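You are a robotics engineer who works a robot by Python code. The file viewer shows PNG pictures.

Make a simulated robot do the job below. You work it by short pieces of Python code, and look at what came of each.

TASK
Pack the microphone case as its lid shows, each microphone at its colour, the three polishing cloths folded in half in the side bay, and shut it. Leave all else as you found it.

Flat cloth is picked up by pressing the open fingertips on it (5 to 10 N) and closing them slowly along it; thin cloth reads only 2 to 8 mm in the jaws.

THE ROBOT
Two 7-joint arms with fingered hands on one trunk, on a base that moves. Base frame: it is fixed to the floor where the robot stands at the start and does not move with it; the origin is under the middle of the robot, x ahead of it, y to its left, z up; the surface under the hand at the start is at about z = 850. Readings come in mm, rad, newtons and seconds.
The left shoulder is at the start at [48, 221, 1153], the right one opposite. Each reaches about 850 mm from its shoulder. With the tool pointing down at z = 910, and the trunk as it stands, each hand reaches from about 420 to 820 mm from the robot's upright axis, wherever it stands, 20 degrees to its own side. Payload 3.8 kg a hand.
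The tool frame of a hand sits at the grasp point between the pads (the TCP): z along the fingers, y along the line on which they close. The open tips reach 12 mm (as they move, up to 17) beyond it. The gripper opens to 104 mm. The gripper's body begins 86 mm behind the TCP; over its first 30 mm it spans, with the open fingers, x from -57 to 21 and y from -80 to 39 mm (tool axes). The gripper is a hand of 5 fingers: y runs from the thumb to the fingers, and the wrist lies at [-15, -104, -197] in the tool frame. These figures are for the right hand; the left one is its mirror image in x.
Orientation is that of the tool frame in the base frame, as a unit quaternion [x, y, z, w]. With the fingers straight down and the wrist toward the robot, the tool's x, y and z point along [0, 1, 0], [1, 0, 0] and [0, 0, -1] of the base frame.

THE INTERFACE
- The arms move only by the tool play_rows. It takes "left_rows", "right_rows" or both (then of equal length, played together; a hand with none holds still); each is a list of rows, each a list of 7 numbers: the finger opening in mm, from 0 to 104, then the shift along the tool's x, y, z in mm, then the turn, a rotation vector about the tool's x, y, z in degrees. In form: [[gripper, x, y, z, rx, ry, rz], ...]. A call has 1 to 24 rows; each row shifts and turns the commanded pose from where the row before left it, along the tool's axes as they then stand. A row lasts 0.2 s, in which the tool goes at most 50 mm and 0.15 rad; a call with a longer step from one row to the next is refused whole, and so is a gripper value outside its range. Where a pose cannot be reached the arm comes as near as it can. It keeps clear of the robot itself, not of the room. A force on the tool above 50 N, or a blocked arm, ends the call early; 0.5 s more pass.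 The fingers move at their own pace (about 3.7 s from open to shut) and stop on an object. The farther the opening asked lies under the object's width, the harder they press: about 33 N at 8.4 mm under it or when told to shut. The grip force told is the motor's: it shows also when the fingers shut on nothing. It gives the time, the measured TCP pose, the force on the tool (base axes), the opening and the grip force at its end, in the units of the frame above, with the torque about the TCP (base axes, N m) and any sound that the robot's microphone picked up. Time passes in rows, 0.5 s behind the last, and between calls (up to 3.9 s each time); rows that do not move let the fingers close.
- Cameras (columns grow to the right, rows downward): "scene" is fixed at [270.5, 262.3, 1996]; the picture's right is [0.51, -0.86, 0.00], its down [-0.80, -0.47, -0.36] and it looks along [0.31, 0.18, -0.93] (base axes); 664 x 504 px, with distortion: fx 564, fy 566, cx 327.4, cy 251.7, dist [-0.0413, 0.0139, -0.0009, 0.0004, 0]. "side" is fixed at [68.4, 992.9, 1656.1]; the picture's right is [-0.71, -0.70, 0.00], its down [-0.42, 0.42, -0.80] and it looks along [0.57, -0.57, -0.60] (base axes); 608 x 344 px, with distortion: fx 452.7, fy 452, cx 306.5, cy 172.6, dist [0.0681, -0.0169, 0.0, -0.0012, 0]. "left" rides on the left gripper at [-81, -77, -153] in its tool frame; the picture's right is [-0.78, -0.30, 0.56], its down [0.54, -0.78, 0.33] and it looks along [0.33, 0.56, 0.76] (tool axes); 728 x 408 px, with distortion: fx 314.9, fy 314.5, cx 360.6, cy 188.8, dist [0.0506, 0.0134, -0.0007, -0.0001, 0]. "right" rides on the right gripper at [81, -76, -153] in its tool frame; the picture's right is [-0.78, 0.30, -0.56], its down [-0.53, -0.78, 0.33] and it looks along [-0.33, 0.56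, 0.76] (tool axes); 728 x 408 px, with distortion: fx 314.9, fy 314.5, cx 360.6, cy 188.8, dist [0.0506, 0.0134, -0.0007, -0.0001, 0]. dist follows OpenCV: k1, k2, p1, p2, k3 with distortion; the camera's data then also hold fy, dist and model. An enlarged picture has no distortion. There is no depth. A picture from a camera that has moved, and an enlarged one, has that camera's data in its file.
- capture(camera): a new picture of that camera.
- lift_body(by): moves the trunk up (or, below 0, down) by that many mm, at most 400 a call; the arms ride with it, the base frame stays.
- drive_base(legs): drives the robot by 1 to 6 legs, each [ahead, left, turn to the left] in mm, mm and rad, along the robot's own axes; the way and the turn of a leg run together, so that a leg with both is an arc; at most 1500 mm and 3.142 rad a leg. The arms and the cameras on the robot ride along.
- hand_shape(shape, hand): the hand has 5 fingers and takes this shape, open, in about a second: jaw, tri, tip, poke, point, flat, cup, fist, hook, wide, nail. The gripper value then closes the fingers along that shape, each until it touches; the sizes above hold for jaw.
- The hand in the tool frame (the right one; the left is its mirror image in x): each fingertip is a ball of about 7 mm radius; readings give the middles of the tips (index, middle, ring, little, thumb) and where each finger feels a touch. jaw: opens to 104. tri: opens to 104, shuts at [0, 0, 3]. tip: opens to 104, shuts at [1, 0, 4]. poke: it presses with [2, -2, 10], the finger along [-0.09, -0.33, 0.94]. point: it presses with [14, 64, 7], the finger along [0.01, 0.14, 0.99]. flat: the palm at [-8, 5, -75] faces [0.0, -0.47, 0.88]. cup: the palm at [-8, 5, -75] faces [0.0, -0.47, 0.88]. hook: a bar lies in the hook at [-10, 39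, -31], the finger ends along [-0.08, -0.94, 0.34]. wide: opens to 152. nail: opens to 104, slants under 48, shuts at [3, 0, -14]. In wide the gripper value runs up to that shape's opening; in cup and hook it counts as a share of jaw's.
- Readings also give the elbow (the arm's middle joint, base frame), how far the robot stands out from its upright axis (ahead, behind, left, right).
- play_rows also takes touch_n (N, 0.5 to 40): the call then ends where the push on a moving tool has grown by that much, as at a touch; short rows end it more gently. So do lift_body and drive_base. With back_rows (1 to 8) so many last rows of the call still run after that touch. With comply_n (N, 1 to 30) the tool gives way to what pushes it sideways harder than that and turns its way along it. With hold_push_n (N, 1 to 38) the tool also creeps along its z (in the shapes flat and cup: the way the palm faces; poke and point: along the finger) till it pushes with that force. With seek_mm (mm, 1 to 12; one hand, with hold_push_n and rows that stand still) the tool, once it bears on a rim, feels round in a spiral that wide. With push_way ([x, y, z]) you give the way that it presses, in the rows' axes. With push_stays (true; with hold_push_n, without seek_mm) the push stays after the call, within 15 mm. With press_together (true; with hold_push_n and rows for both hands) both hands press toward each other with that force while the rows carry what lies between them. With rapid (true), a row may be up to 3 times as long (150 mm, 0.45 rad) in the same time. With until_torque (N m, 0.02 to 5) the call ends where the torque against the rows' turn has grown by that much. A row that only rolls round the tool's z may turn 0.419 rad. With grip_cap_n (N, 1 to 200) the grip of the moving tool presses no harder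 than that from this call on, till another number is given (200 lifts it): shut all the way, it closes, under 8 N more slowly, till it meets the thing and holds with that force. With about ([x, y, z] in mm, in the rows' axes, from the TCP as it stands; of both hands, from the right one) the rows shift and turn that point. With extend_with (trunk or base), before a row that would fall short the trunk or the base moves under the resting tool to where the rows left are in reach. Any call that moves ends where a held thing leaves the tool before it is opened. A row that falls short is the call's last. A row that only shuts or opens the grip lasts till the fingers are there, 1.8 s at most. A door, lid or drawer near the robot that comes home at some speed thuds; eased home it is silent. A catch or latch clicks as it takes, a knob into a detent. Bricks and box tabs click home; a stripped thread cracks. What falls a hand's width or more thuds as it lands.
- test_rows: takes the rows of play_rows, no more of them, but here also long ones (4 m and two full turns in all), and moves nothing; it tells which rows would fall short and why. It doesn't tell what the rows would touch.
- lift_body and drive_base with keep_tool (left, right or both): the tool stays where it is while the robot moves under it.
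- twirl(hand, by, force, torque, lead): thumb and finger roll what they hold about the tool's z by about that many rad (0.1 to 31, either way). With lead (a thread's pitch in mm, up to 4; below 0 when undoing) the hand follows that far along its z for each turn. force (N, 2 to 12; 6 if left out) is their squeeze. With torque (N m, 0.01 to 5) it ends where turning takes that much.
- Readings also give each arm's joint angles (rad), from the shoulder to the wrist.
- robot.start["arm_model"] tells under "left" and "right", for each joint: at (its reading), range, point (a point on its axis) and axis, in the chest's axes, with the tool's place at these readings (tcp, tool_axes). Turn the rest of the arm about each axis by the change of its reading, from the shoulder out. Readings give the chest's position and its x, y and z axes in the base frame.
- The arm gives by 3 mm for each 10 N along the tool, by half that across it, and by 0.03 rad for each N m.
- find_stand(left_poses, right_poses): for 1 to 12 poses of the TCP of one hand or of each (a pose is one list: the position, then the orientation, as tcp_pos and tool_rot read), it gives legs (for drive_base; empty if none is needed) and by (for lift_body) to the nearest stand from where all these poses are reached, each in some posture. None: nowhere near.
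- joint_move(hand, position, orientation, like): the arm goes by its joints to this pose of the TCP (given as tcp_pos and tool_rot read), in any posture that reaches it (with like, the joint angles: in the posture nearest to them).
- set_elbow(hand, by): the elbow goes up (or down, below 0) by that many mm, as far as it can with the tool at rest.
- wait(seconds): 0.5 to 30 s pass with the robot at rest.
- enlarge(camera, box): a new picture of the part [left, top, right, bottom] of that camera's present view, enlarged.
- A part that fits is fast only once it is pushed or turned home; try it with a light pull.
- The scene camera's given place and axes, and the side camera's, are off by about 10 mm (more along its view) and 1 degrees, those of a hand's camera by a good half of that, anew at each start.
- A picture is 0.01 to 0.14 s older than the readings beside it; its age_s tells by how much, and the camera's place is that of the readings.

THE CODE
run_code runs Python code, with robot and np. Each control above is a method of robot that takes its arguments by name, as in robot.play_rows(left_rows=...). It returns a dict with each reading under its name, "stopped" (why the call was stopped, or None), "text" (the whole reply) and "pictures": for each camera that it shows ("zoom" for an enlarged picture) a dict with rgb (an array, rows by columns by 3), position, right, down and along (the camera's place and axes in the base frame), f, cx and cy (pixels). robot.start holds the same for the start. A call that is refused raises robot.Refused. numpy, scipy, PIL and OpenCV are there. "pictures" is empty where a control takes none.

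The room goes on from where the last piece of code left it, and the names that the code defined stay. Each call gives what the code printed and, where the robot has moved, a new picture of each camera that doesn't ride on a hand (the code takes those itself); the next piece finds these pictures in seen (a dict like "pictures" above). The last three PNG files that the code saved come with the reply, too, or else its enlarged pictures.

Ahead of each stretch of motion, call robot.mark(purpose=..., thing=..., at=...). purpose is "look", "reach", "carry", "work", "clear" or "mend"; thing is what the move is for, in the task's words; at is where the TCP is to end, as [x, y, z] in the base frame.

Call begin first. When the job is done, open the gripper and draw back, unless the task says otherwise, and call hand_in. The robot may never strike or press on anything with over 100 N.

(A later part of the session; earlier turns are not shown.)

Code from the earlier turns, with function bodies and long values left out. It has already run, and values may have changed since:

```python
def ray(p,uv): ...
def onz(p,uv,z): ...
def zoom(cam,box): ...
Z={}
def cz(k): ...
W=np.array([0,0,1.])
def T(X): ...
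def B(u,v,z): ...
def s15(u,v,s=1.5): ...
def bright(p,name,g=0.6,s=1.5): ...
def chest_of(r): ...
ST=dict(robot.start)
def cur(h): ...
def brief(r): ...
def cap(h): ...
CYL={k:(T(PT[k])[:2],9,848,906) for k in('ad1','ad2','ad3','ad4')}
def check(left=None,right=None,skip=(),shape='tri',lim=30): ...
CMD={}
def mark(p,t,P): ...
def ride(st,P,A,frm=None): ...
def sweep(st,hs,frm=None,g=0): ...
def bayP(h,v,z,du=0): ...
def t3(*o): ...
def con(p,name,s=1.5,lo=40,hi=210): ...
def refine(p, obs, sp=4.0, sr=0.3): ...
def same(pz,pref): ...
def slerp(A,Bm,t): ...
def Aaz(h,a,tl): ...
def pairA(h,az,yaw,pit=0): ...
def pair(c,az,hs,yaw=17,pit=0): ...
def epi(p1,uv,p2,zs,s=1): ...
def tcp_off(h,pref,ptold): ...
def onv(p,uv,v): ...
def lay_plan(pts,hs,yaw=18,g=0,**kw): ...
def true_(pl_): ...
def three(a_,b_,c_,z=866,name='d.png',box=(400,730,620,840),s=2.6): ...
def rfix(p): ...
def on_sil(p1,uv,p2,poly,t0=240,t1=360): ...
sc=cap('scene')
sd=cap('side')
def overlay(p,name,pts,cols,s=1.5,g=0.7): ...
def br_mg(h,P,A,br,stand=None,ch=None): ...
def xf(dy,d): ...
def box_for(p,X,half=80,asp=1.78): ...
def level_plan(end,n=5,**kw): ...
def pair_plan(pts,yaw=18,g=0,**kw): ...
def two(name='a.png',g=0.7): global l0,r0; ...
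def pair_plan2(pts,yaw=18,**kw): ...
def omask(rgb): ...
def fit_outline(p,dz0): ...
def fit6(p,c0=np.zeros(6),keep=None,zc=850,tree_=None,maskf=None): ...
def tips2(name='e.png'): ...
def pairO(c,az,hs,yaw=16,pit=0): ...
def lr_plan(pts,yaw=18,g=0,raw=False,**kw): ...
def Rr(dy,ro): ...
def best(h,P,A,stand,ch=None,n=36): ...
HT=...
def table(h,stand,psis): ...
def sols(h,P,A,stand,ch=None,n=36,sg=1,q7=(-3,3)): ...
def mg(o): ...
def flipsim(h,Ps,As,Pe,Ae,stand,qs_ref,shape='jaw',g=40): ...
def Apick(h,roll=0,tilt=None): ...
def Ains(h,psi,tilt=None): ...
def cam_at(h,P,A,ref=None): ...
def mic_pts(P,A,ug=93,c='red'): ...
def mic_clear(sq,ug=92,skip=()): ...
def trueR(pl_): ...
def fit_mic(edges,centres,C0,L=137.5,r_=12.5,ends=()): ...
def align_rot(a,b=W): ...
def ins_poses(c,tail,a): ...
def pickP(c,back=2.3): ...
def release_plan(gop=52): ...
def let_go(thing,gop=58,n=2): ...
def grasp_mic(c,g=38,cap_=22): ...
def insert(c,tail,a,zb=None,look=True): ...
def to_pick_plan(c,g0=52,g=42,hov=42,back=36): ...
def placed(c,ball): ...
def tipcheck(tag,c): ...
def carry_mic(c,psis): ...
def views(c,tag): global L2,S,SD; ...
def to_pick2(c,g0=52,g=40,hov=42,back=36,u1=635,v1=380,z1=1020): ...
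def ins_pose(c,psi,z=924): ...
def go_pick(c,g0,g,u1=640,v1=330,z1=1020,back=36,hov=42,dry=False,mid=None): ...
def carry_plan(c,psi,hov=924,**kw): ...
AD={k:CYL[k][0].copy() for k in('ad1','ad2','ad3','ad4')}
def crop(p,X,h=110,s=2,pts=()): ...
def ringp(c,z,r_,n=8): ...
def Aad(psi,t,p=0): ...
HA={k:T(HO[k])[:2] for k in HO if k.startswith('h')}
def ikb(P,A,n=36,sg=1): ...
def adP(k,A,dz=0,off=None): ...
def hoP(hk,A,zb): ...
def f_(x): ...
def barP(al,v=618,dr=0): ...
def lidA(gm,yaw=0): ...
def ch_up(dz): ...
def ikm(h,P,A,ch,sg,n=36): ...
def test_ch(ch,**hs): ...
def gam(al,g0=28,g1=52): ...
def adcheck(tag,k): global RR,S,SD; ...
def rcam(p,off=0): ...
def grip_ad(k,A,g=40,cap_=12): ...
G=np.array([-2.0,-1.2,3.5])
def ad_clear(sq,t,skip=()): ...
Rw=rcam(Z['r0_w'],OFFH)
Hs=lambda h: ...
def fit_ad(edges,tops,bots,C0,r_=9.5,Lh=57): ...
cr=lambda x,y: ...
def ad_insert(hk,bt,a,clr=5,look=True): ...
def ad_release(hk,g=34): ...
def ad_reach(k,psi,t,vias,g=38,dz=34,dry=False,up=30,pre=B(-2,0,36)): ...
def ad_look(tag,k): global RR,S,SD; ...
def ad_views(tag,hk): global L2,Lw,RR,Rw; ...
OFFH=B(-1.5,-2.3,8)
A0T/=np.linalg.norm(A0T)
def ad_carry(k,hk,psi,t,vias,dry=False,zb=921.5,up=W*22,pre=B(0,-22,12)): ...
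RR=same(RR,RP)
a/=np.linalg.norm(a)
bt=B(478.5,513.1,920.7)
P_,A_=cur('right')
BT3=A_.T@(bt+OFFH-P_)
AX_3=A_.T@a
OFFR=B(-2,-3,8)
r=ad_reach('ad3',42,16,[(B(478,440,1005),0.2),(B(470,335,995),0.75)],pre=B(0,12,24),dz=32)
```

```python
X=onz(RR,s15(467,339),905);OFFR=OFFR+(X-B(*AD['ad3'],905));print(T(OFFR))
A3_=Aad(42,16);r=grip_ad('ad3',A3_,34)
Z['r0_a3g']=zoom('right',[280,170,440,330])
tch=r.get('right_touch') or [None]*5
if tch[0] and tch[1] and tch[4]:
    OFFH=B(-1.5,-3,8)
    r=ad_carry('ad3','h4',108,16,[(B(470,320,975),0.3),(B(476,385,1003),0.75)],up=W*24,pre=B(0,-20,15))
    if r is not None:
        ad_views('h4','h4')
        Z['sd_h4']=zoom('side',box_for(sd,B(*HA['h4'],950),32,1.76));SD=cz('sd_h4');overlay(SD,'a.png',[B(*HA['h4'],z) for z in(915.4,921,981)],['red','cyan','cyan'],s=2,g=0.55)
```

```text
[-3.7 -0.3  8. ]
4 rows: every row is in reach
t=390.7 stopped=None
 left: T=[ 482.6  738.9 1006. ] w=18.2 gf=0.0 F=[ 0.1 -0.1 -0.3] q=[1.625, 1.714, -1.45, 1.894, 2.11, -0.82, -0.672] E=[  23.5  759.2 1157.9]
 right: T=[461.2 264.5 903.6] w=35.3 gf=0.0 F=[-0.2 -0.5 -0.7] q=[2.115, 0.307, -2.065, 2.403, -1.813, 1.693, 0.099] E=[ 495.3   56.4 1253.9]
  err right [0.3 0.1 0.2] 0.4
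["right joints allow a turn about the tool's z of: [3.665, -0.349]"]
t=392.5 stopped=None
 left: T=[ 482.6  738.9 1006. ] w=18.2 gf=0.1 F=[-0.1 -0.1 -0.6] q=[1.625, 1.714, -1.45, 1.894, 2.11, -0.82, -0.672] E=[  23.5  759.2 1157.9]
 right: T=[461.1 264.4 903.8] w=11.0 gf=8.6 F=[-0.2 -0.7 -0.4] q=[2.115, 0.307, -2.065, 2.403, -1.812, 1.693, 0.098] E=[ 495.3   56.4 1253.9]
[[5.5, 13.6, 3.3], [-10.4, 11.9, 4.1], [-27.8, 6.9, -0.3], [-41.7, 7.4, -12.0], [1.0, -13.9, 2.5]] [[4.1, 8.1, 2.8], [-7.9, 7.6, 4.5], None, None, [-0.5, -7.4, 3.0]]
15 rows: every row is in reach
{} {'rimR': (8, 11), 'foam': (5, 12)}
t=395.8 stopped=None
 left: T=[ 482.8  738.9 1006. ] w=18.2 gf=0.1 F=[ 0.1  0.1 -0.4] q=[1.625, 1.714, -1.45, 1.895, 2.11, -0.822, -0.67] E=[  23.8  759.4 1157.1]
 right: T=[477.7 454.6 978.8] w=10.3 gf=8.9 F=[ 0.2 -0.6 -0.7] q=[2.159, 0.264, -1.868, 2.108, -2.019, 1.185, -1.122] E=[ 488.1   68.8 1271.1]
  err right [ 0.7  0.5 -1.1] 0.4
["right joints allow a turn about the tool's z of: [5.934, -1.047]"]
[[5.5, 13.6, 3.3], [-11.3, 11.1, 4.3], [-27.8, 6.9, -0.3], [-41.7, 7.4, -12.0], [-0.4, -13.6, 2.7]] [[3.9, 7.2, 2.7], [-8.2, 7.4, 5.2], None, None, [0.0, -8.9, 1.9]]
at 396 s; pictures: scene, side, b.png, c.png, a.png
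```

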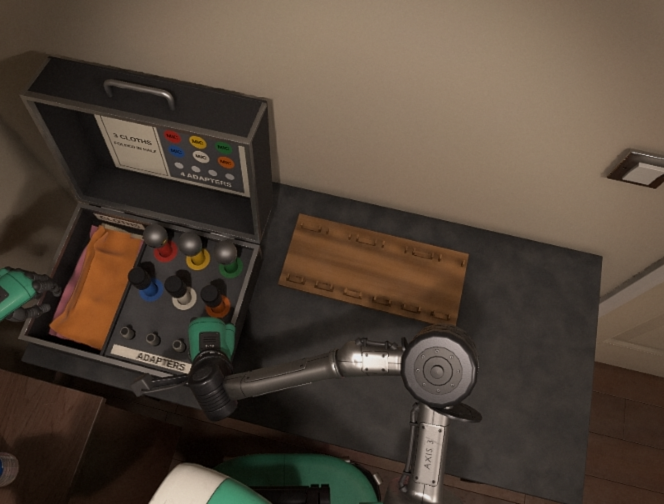

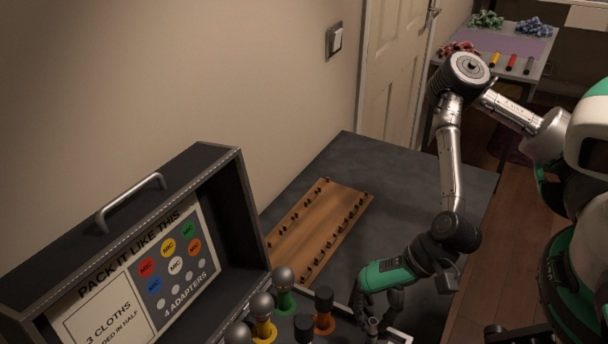

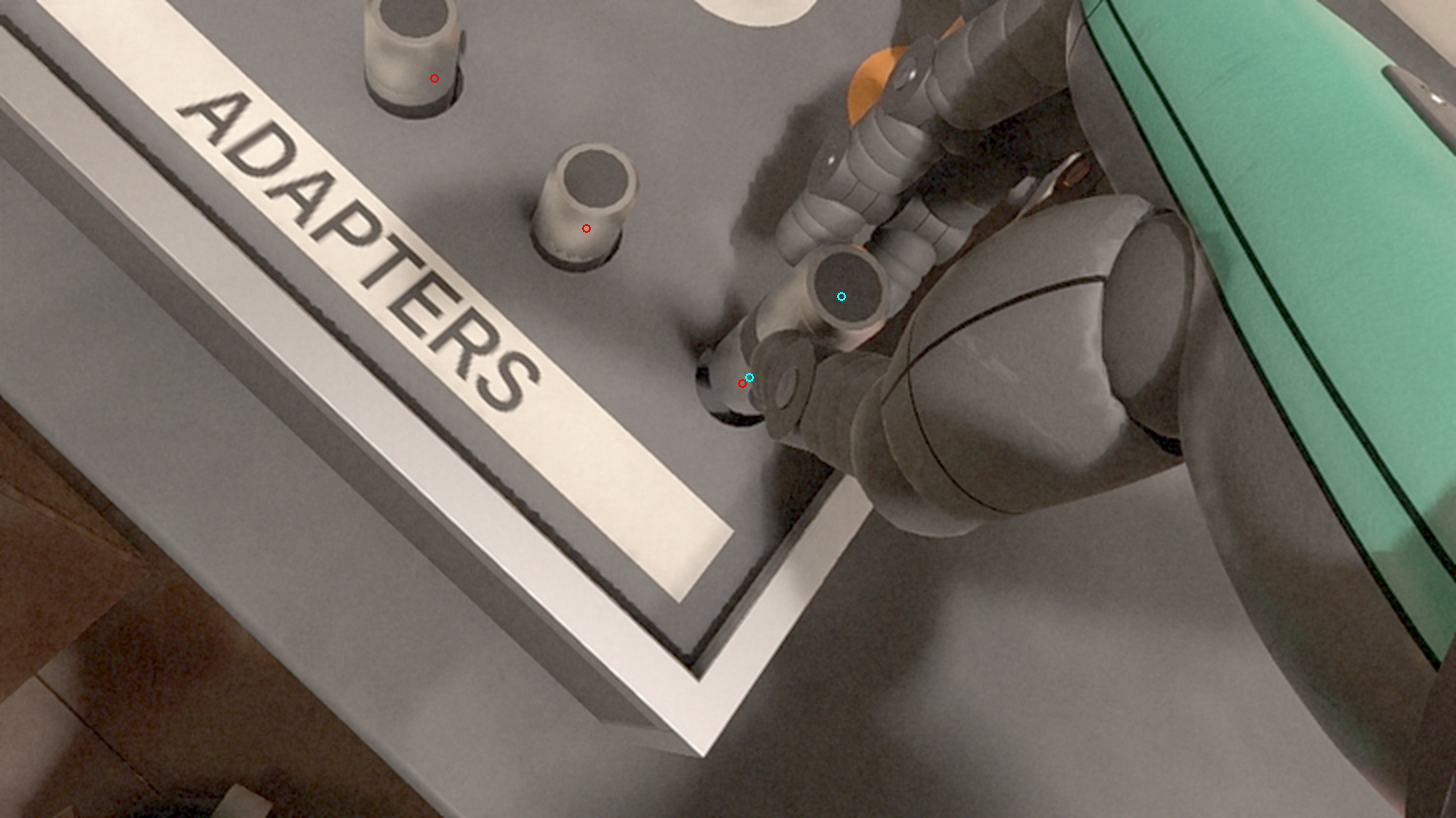

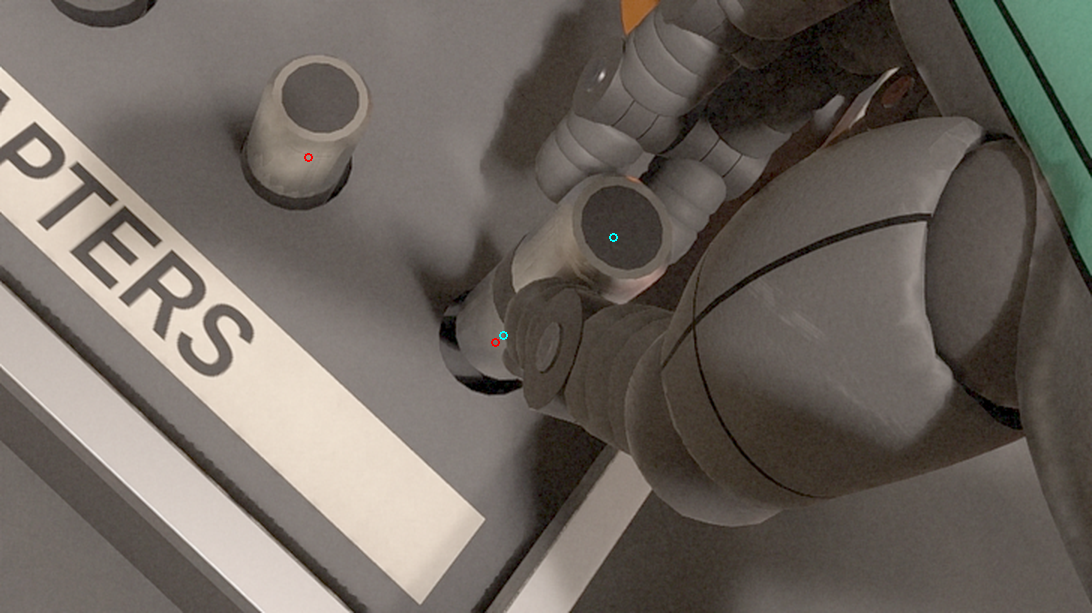

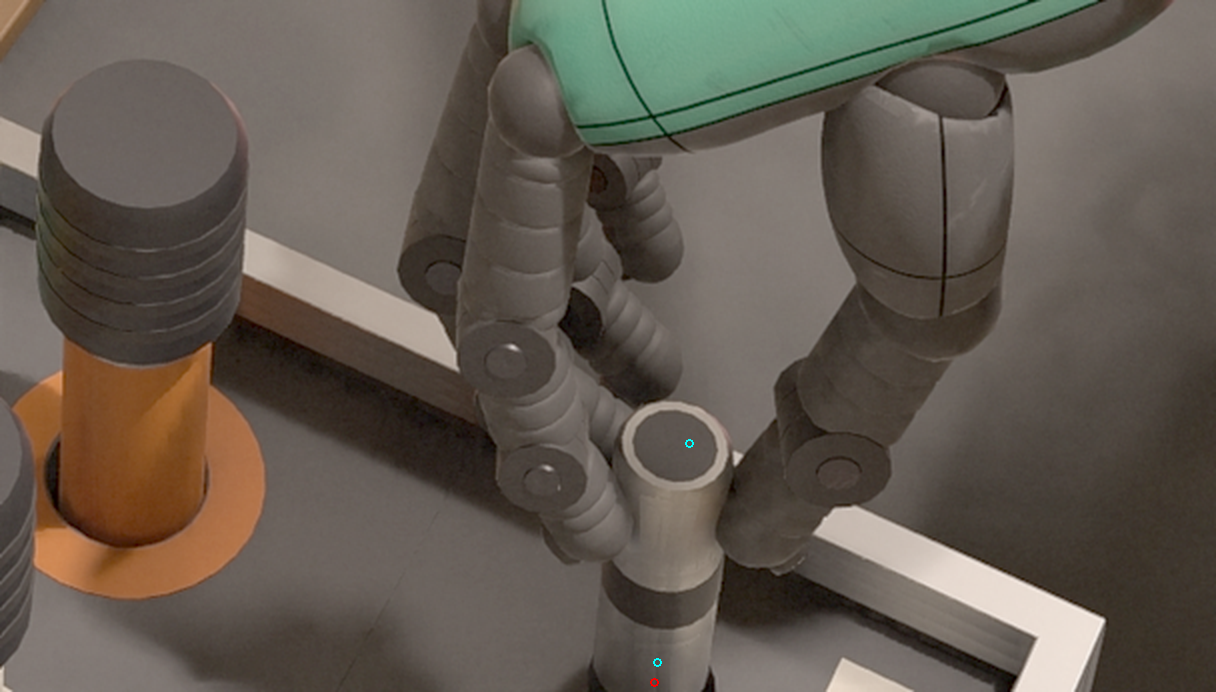

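```python
RP=refine(Rw,[(Hs('h2'),s15(415,72,2)),(Hs('h3'),s15(577,226,2)),(Hs('h4'),s15(742,380,2)),(B(415,417,927),s15(703,756,2))],sp=10,sr=2)
RR=same(RR,RP)
bt,a=fit_ad([(SD,s15(*x,2)) for x in[(603,565),(595,650),(723,560),(712,650)]]+[(RR,s15(*x)) for x in[(560,203),(475,287)]],[(RR,s15(622,227)),(SD,s15(674,446,2))],[(RR,s15(*x)) for x in[(454,330),(462,357),(480,374),(505,380)]],B(*HA['h4'],980),Lh=60)
print(T(bt)[:2]-HA['h4'])
if np.linalg.norm(T(bt)[:2]-HA['h4'])<3 and a[2]>np.cos(np.radians(4)): r=ad_insert('h4',bt,a,clr=4)
Z['sd_h4b']=zoom('side',box_for(sd,B(*HA['h4'],950),32,1.76));bright(Z['sd_h4b'],'a.png',0.55,2);bright(zoom('right',[260,180,420,340]),'b.png',0.55)
```

```text
shift [-3.2  8.1 -7.4] [-0.7  2.6  0.9] res 0.7
top [479.6 456.3 978.5] bottom [478.6 456.  918.5] tilt [1.  0.3] r 9.5 res [ 0.1 -0.  -0.   0.   0.  -0.   0.1  0.4  0.1 -0.2 -0.3  0.1 -0.   0.1  0.  -0.1]
[0.8 0.3]
foot z 889 {'r:foam': (12, 0), 'r:rimR': (4, 0), 'r:A_h3': (23, 0), 'r:rimN': (23, 1)} [475.9 454.  949.2]
8 rows: every row is in reach
t=397.7 stopped=None
 left: T=[ 482.7  739.  1005.9] w=18.2 gf=0.0 F=[-0.1 -0.2 -0.6] q=[1.625, 1.714, -1.45, 1.895, 2.11, -0.822, -0.67] E=[  23.8  759.4 1157.1]
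 right: T=[475.4 454.5 949.8] w=9.9 gf=8.8 F=[-0.2 -0.6 -0.9] q=[2.115, 0.236, -1.922, 2.122, -2.124, 1.183, -1.047] E=[ 492.1   79.  1259.1]
  err right [-0.5  0.5  0.6] 0.1
["right joints allow a turn about the tool's z of: [5.934, -2.793]"]
at 398 s; pictures: scene, side, a.png, b.png
```

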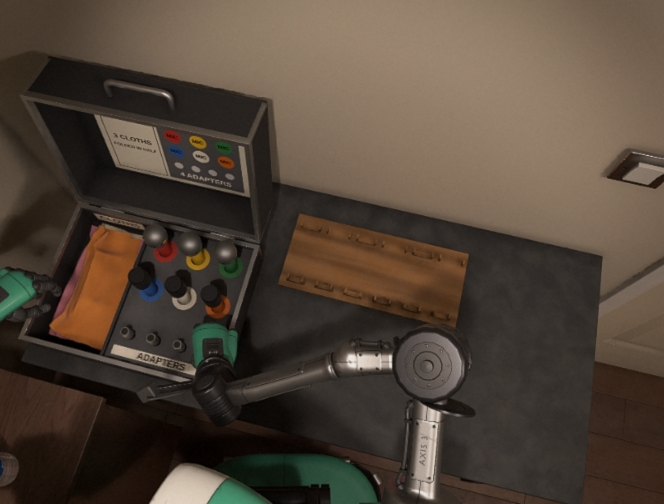

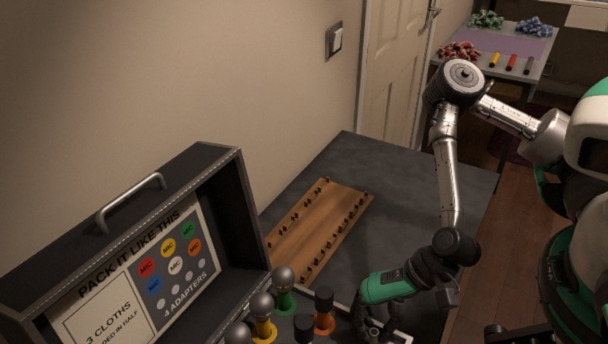

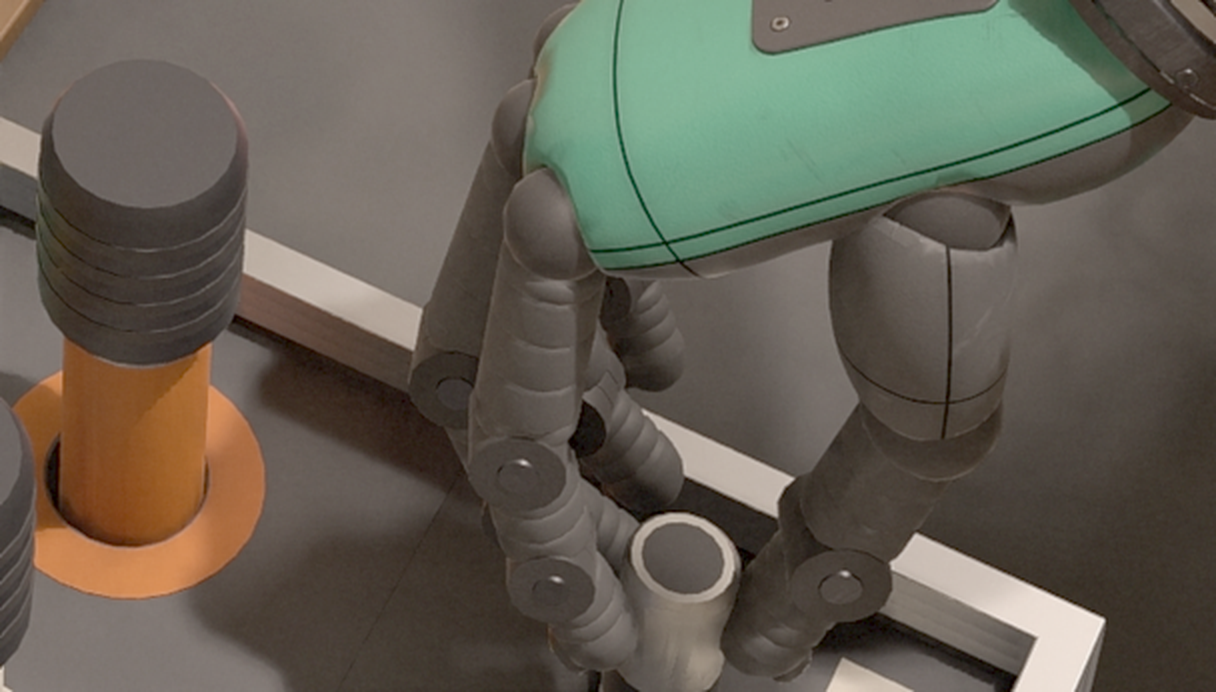

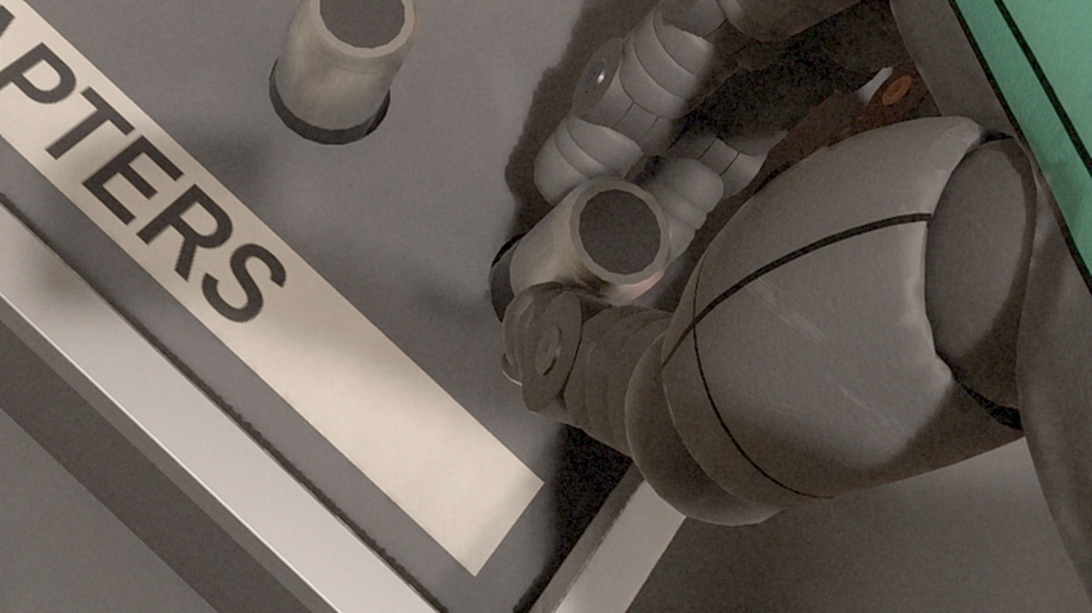

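```python
r=ad_release('h4');CYL['A_h4']=(HA['h4'],10,900,945)
Z['sc_L']=zoom('scene',[10,45,290,270]);Z['sd_L']=zoom('side',[0,130,380,344])
S=cz('sc_L');SD=cz('sd_L')
def lidpt(s1,s2,v,al=99.5):
    a=np.radians(al);return B(718-s1*np.cos(a)+s2*np.sin(a),v,928+s1*np.sin(a)+s2*np.cos(a))
pts=[lidpt(s1,s2,v) for s1 in(0,301) for s2 in(0,97) for v in(417,817)]+[B(*HT[c],998) for c in('red','yellow','green')]+[B(*HT[c],1010) for c in('blue','white','orange')]
overlay(S,'a.png',pts,['cyan']*14,s=2,g=0.5);overlay(SD,'b.png',pts,['cyan']*14,s=2.4,g=0.5)
```

```text
t=399.5 stopped=None
 left: T=[ 482.7  739.  1006. ] w=18.2 gf=0.1 F=[ 0.2 -0.2 -0.4] q=[1.625, 1.714, -1.45, 1.895, 2.11, -0.822, -0.67] E=[  23.8  759.4 1157.1]
 right: T=[475.3 454.6 950.1] w=30.4 gf=0.1 F=[-0.  -0.4 -0.3] q=[2.115, 0.236, -1.922, 2.122, -2.124, 1.183, -1.045] E=[ 492.1   79.  1259.1]
[]
at 400 s; pictures: scene, side, a.png, b.png
```

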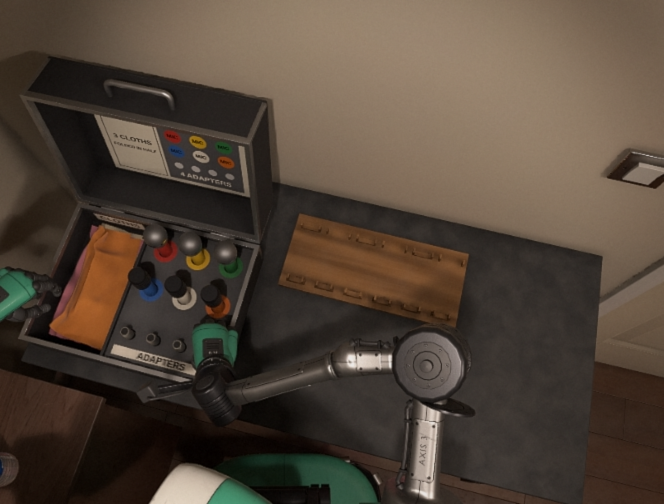

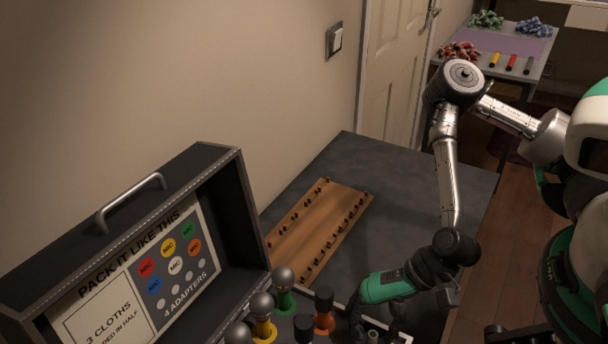

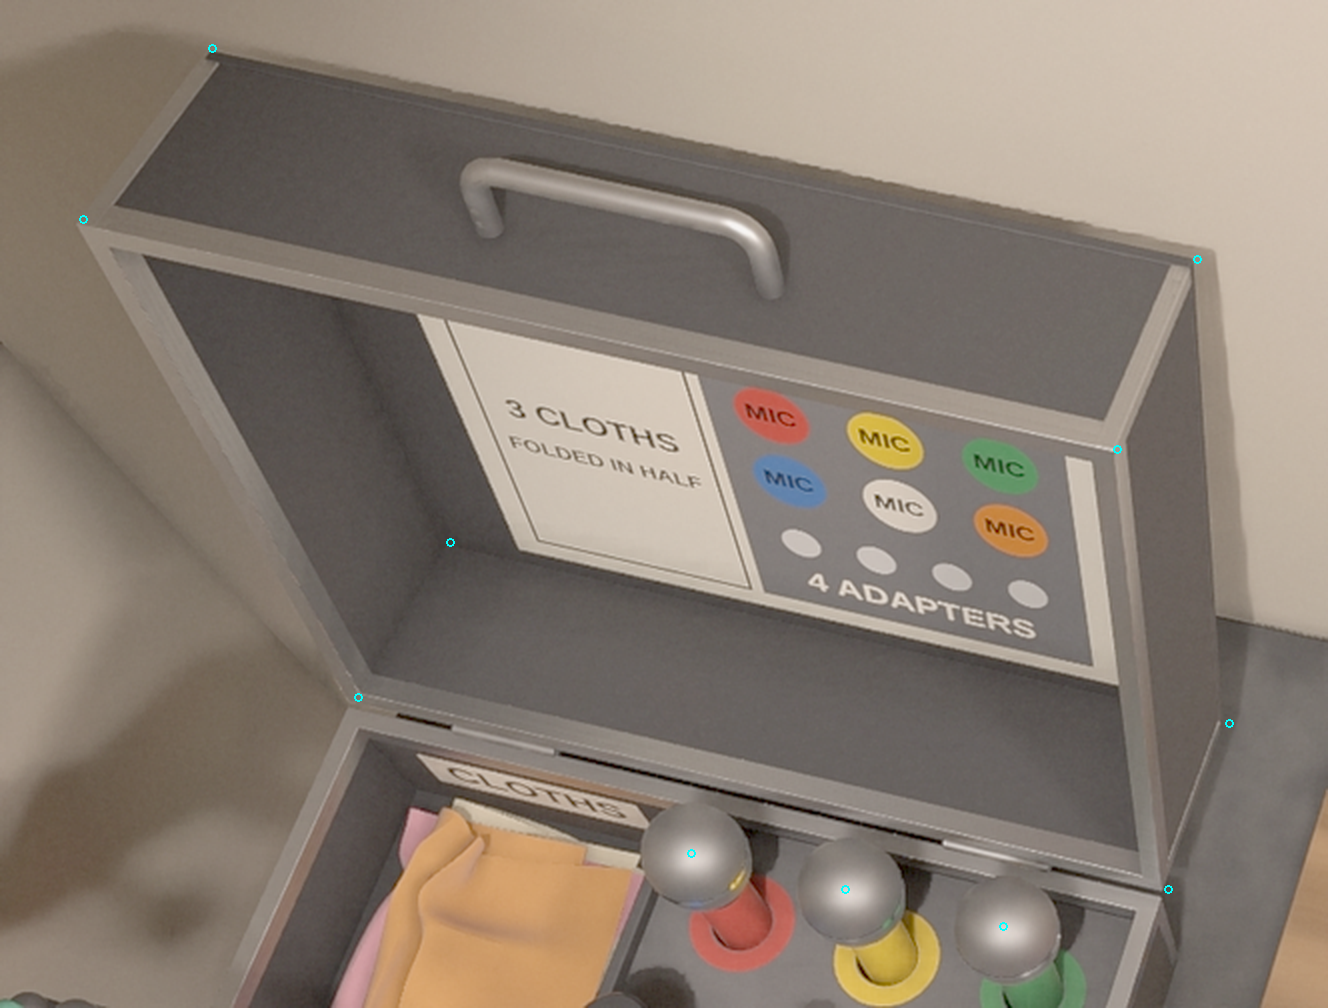

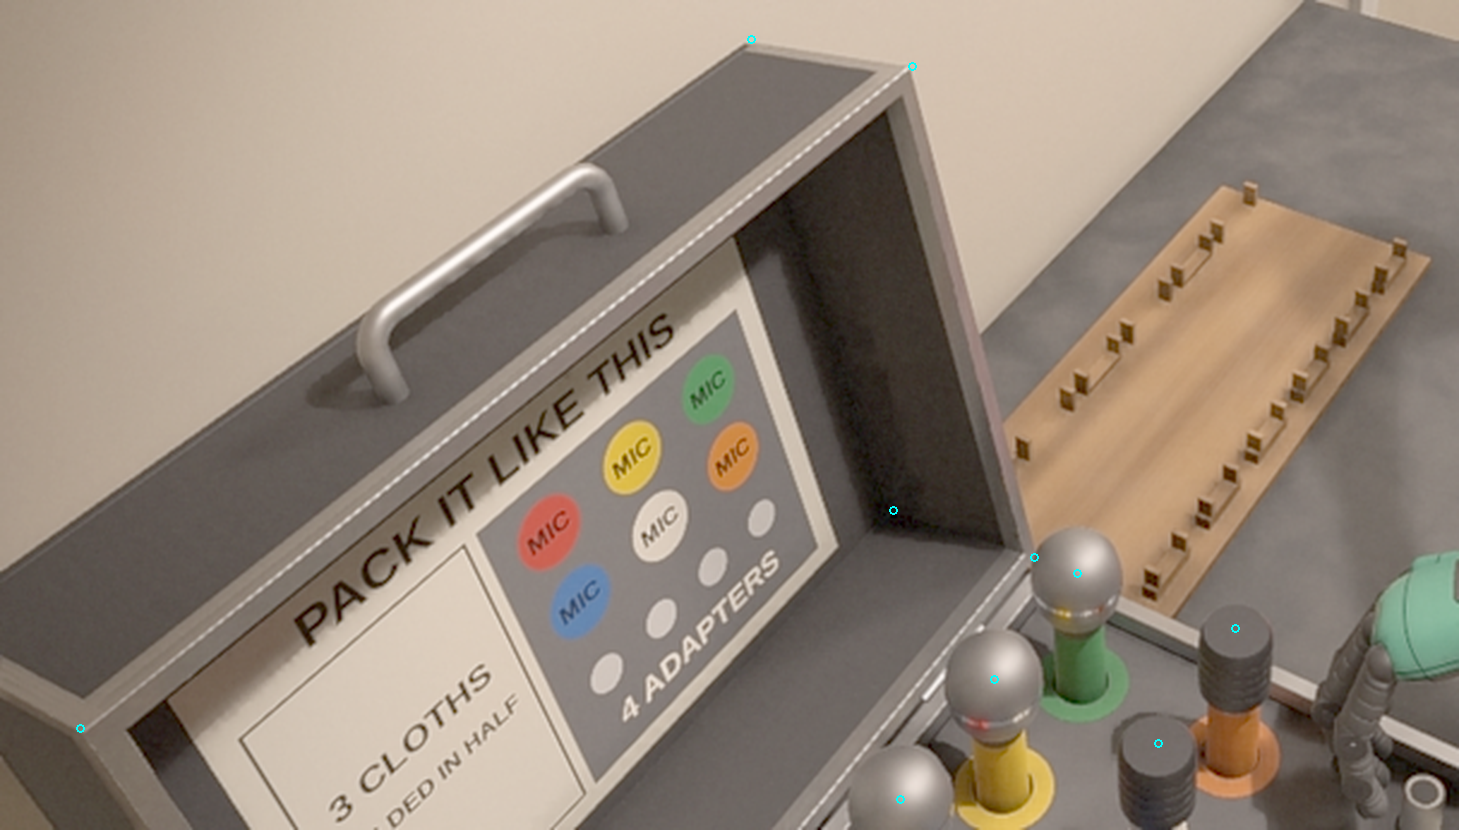

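```python
a=np.radians(99.5);e1=np.array([-np.cos(a),np.sin(a)]);e2=np.array([np.sin(a),np.cos(a)])
for nm,p,q in(('green ball',(1008,928),(1077,573.5)),('yellow ball',(851,890),(995,679))): print(nm,end=' ');t3((S,s15(*p,2)),(SD,s15(*q,2.4)))
for nm,p,q in(('red',(772,416),(549,532)),('green',(1000,466),(708,388)),('blue',(790,481),(581,601)),('orange',(1011,531),(733,456)),('dot1',(801,543),(607,673)),('dot4',(1028,594),(761,518)),('outer corner',(1195,260),(748,44)),('rim corner',(1117,450),(911,68)),('rim corner L',(80,224),(80,727))):
    X=t3((S,s15(*p,2)),(SD,s15(*q,2.4)));x=T(X)[[0,2]]-[718,928];print('   ',nm,round(x@e1,1),round(x@e2,1))
Z['sc_hg']=zoom('scene',box_for(sc,B(718,500,928),42,1.32));Z['sd_hg']=zoom('side',box_for(sd,B(718,500,928),29,1.76))
hp=[B(718,v,928) for v in(470,500,530)];overlay(cz('sc_hg'),'a.png',hp,['cyan']*3,g=0.5);overlay(cz('sd_hg'),'b.png',hp,['cyan']*3,s=2,g=0.5)
```

```text
green ball [659.7 463.3 995.6] [0.2, 0.2]
yellow ball [659.3 533.9 996.2] [0.1, 0.1]
[ 834.   612.6 1072.6] [0.2, 0.2]
    red 161.8 90.6
[ 834.4  510.  1073.2] [0.4, 0.4]
    green 162.5 90.8
[ 826.4  612.6 1031.6] [0.1, 0.1]
    blue 120.1 89.8
[ 827.   510.  1031.4] [0.3, 0.3]
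    orange 119.9 90.4
[818.6 615.6 989.3] [0.1, 0.1]
    dot1 77.1 89.1
[819.6 507.  988.6] [0.2, 0.2]
    dot4 76.5 90.2
[ 864.3  418.7 1206.9] [0.0, 0.0]
    outer corner 299.2 98.3
[ 768.1  417.4 1224.1] [0.2, 0.2]
    rim corner 300.3 0.5
[ 765.9  817.  1226.1] [0.9, 0.9]
    rim corner L 301.9 -2.0
at 400 s; pictures: a.png, b.png
```

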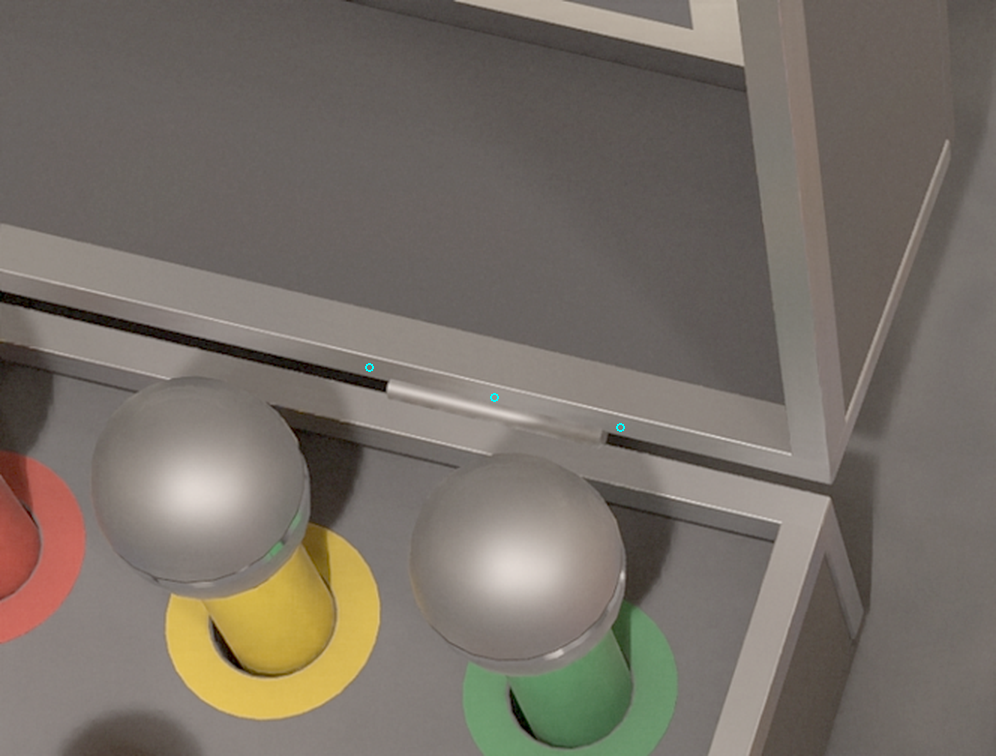

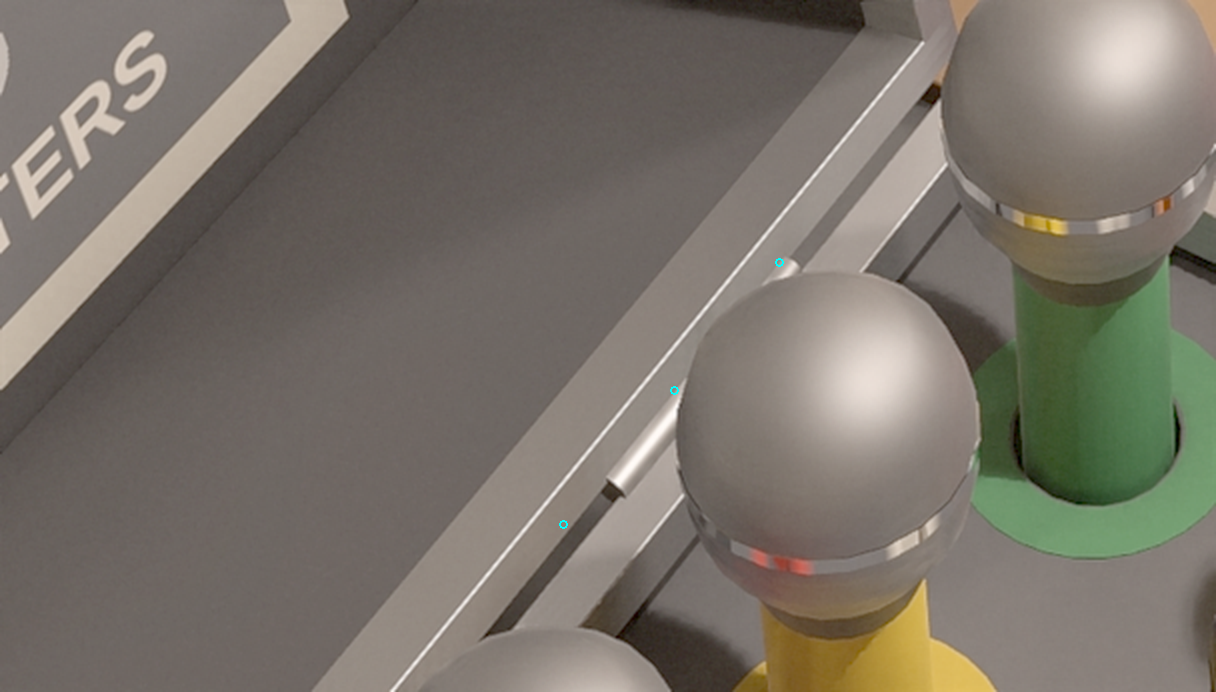

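```python
Sh=cz('sc_hg');Dh=cz('sd_hg')
h1_=t3((Sh,s15(389,390)),(Dh,s15(615,490,2)));h2_=t3((Sh,s15(605,440)),(Dh,s15(792,263,2)))
C=t3((Sh,s15(201.5,484)),(Dh,s15(828,424,2)))
def dist(p,uv,C): o,d=ray(p,uv);return round(float(np.linalg.norm(np.cross(C-o,d))),1)
print([dist(Sh,s15(*x),C) for x in[(93,484),(310,484),(198,376)]],[dist(Dh,s15(*x,2),C) for x in[(676,424),(979,424),(835,271)]])
# case rim corner heights
print(T(onz(Sh,s15(829,497),927)),T(onz(Sh,s15(829,497),925)))
Z['sc_rim']=zoom('scene',[10,300,240,420]);Z['sd_rim']=zoom('side',[250,260,430,344])
overlay(cz('sc_rim'),'a.png',[B(415,817,927),B(415,417,927)],['cyan']*2,s=2,g=0.5)
overlay(cz('sd_rim'),'b.png',[B(415,417,927),B(715,417,927)],['cyan']*2,s=2,g=0.5)
```

```text
[712.7 522.7 931.8] [0.3, 0.3]
[713.4 471.6 931.9] [0.7, 0.7]
[659.5 533.7 995.6] [0.4, 0.4]
[22.2, 22.4, 22.4] [22.6, 21.8, 22.0]
[713.6 419.4 927. ] [714.3 419.9 925. ]
at 400 s; pictures: a.png, b.png
```

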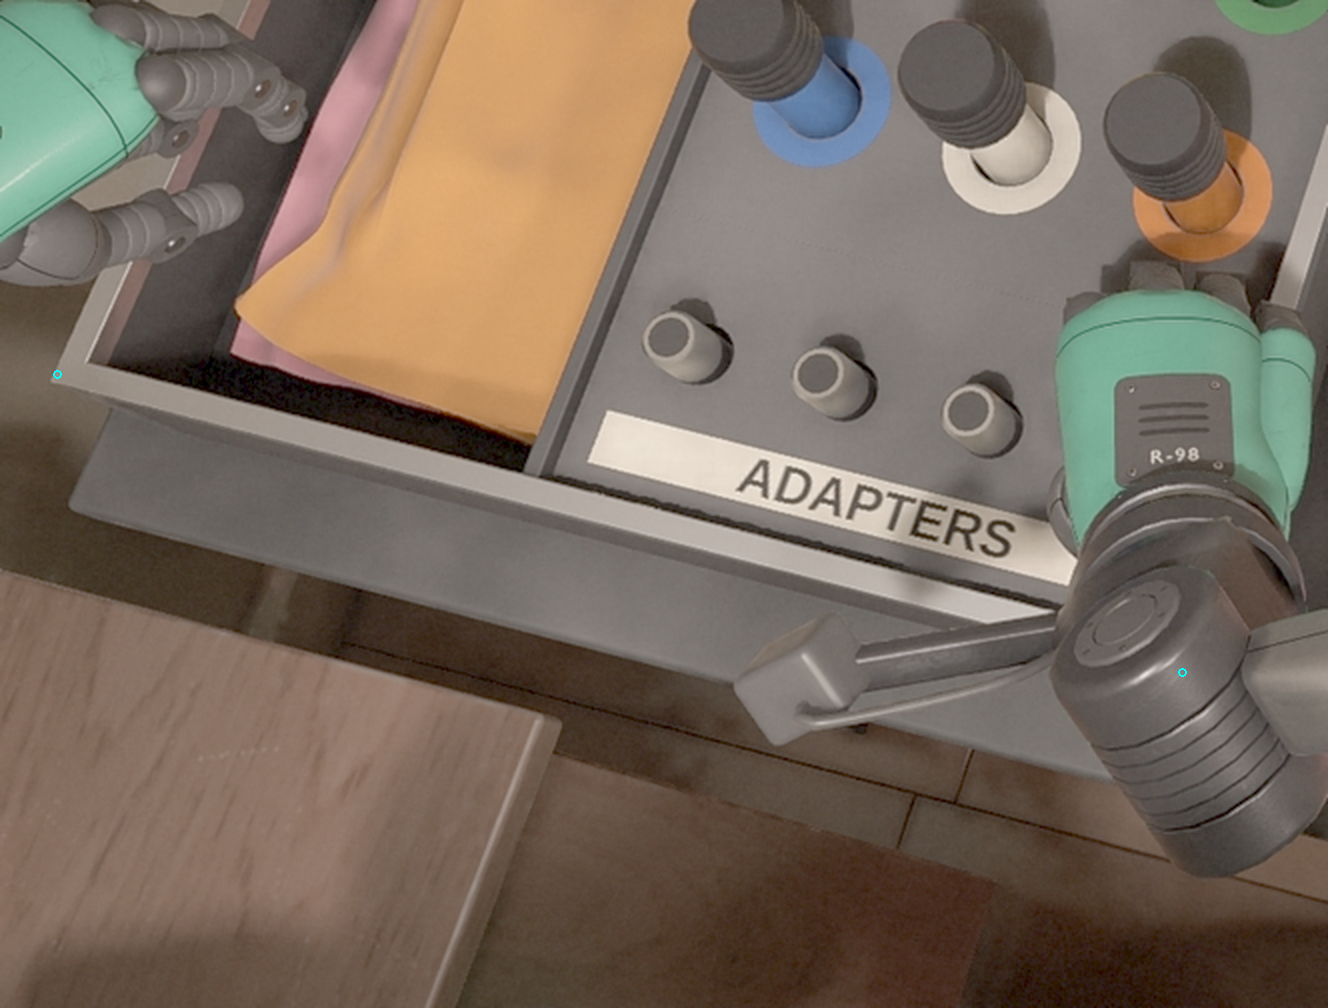

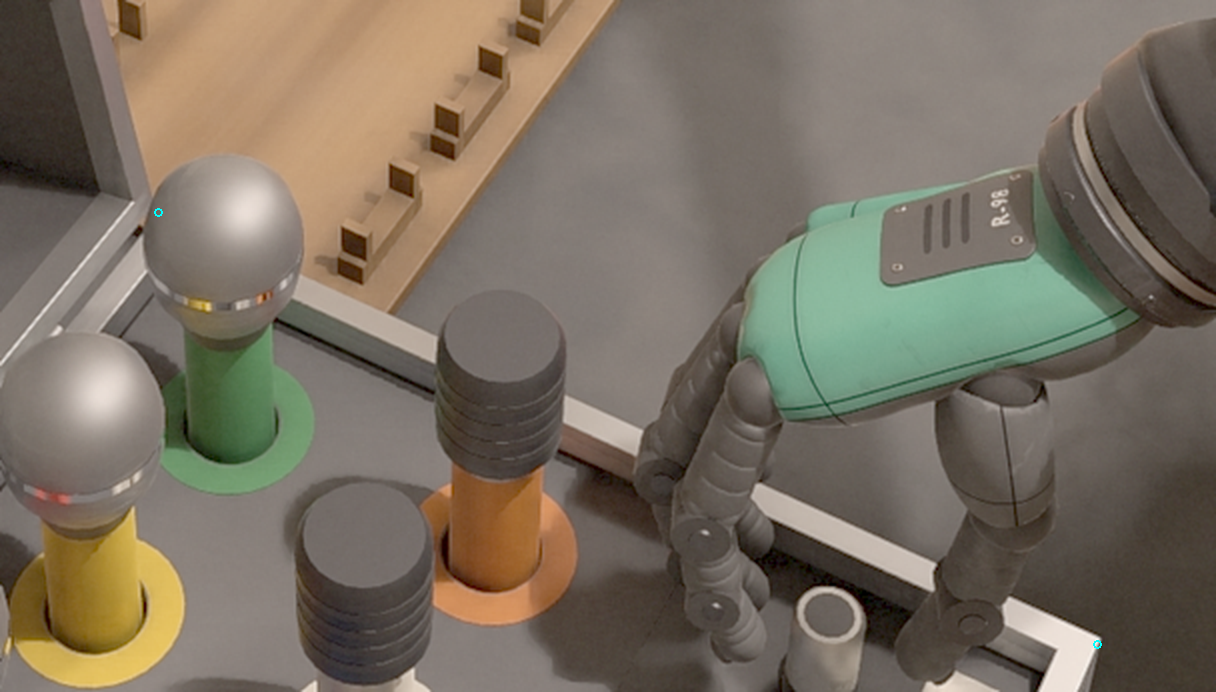

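```python
P_,A_=cur('right')
mark('clear','adapter',P_+W*210)
r=robot.lift_body(by=210);CMD.clear();brief(r)
print(T(chest_of(ST)[0]),chest_of(ST)[1][:,2].round(3)*100,ST['trunk travel left (down, up)'])
Z['sc_all']=zoom('scene',[10,190,280,410]);bright(Z['sc_all'],'a.png',0.55,2);bright(cap('left'),'b.png',0.6);bright(cap('right'),'c.png',0.6)
```

```text
t=402.6 stopped=None
 left: T=[ 482.7  738.4 1214.5] w=18.2 gf=0.0 F=[ 0.2 -0.2 -0.5] q=[1.119, 1.585, -1.101, 1.763, 2.103, -0.808, -0.684] E=[  23.5  758.2 1373.2]
 right: T=[ 475.5  454.7 1158.3] w=30.4 gf=0.0 F=[-0.2 -0.4 -0.4] q=[1.829, 0.283, -1.864, 2.014, -2.197, 1.194, -1.19] E=[ 468.9   58.3 1435.8]
[  89.3  244.9 1370.9] [  0.1   0.1 100. ] [-441.0, 16.0]
at 403 s; pictures: scene, side, a.png, b.png, c.png
```

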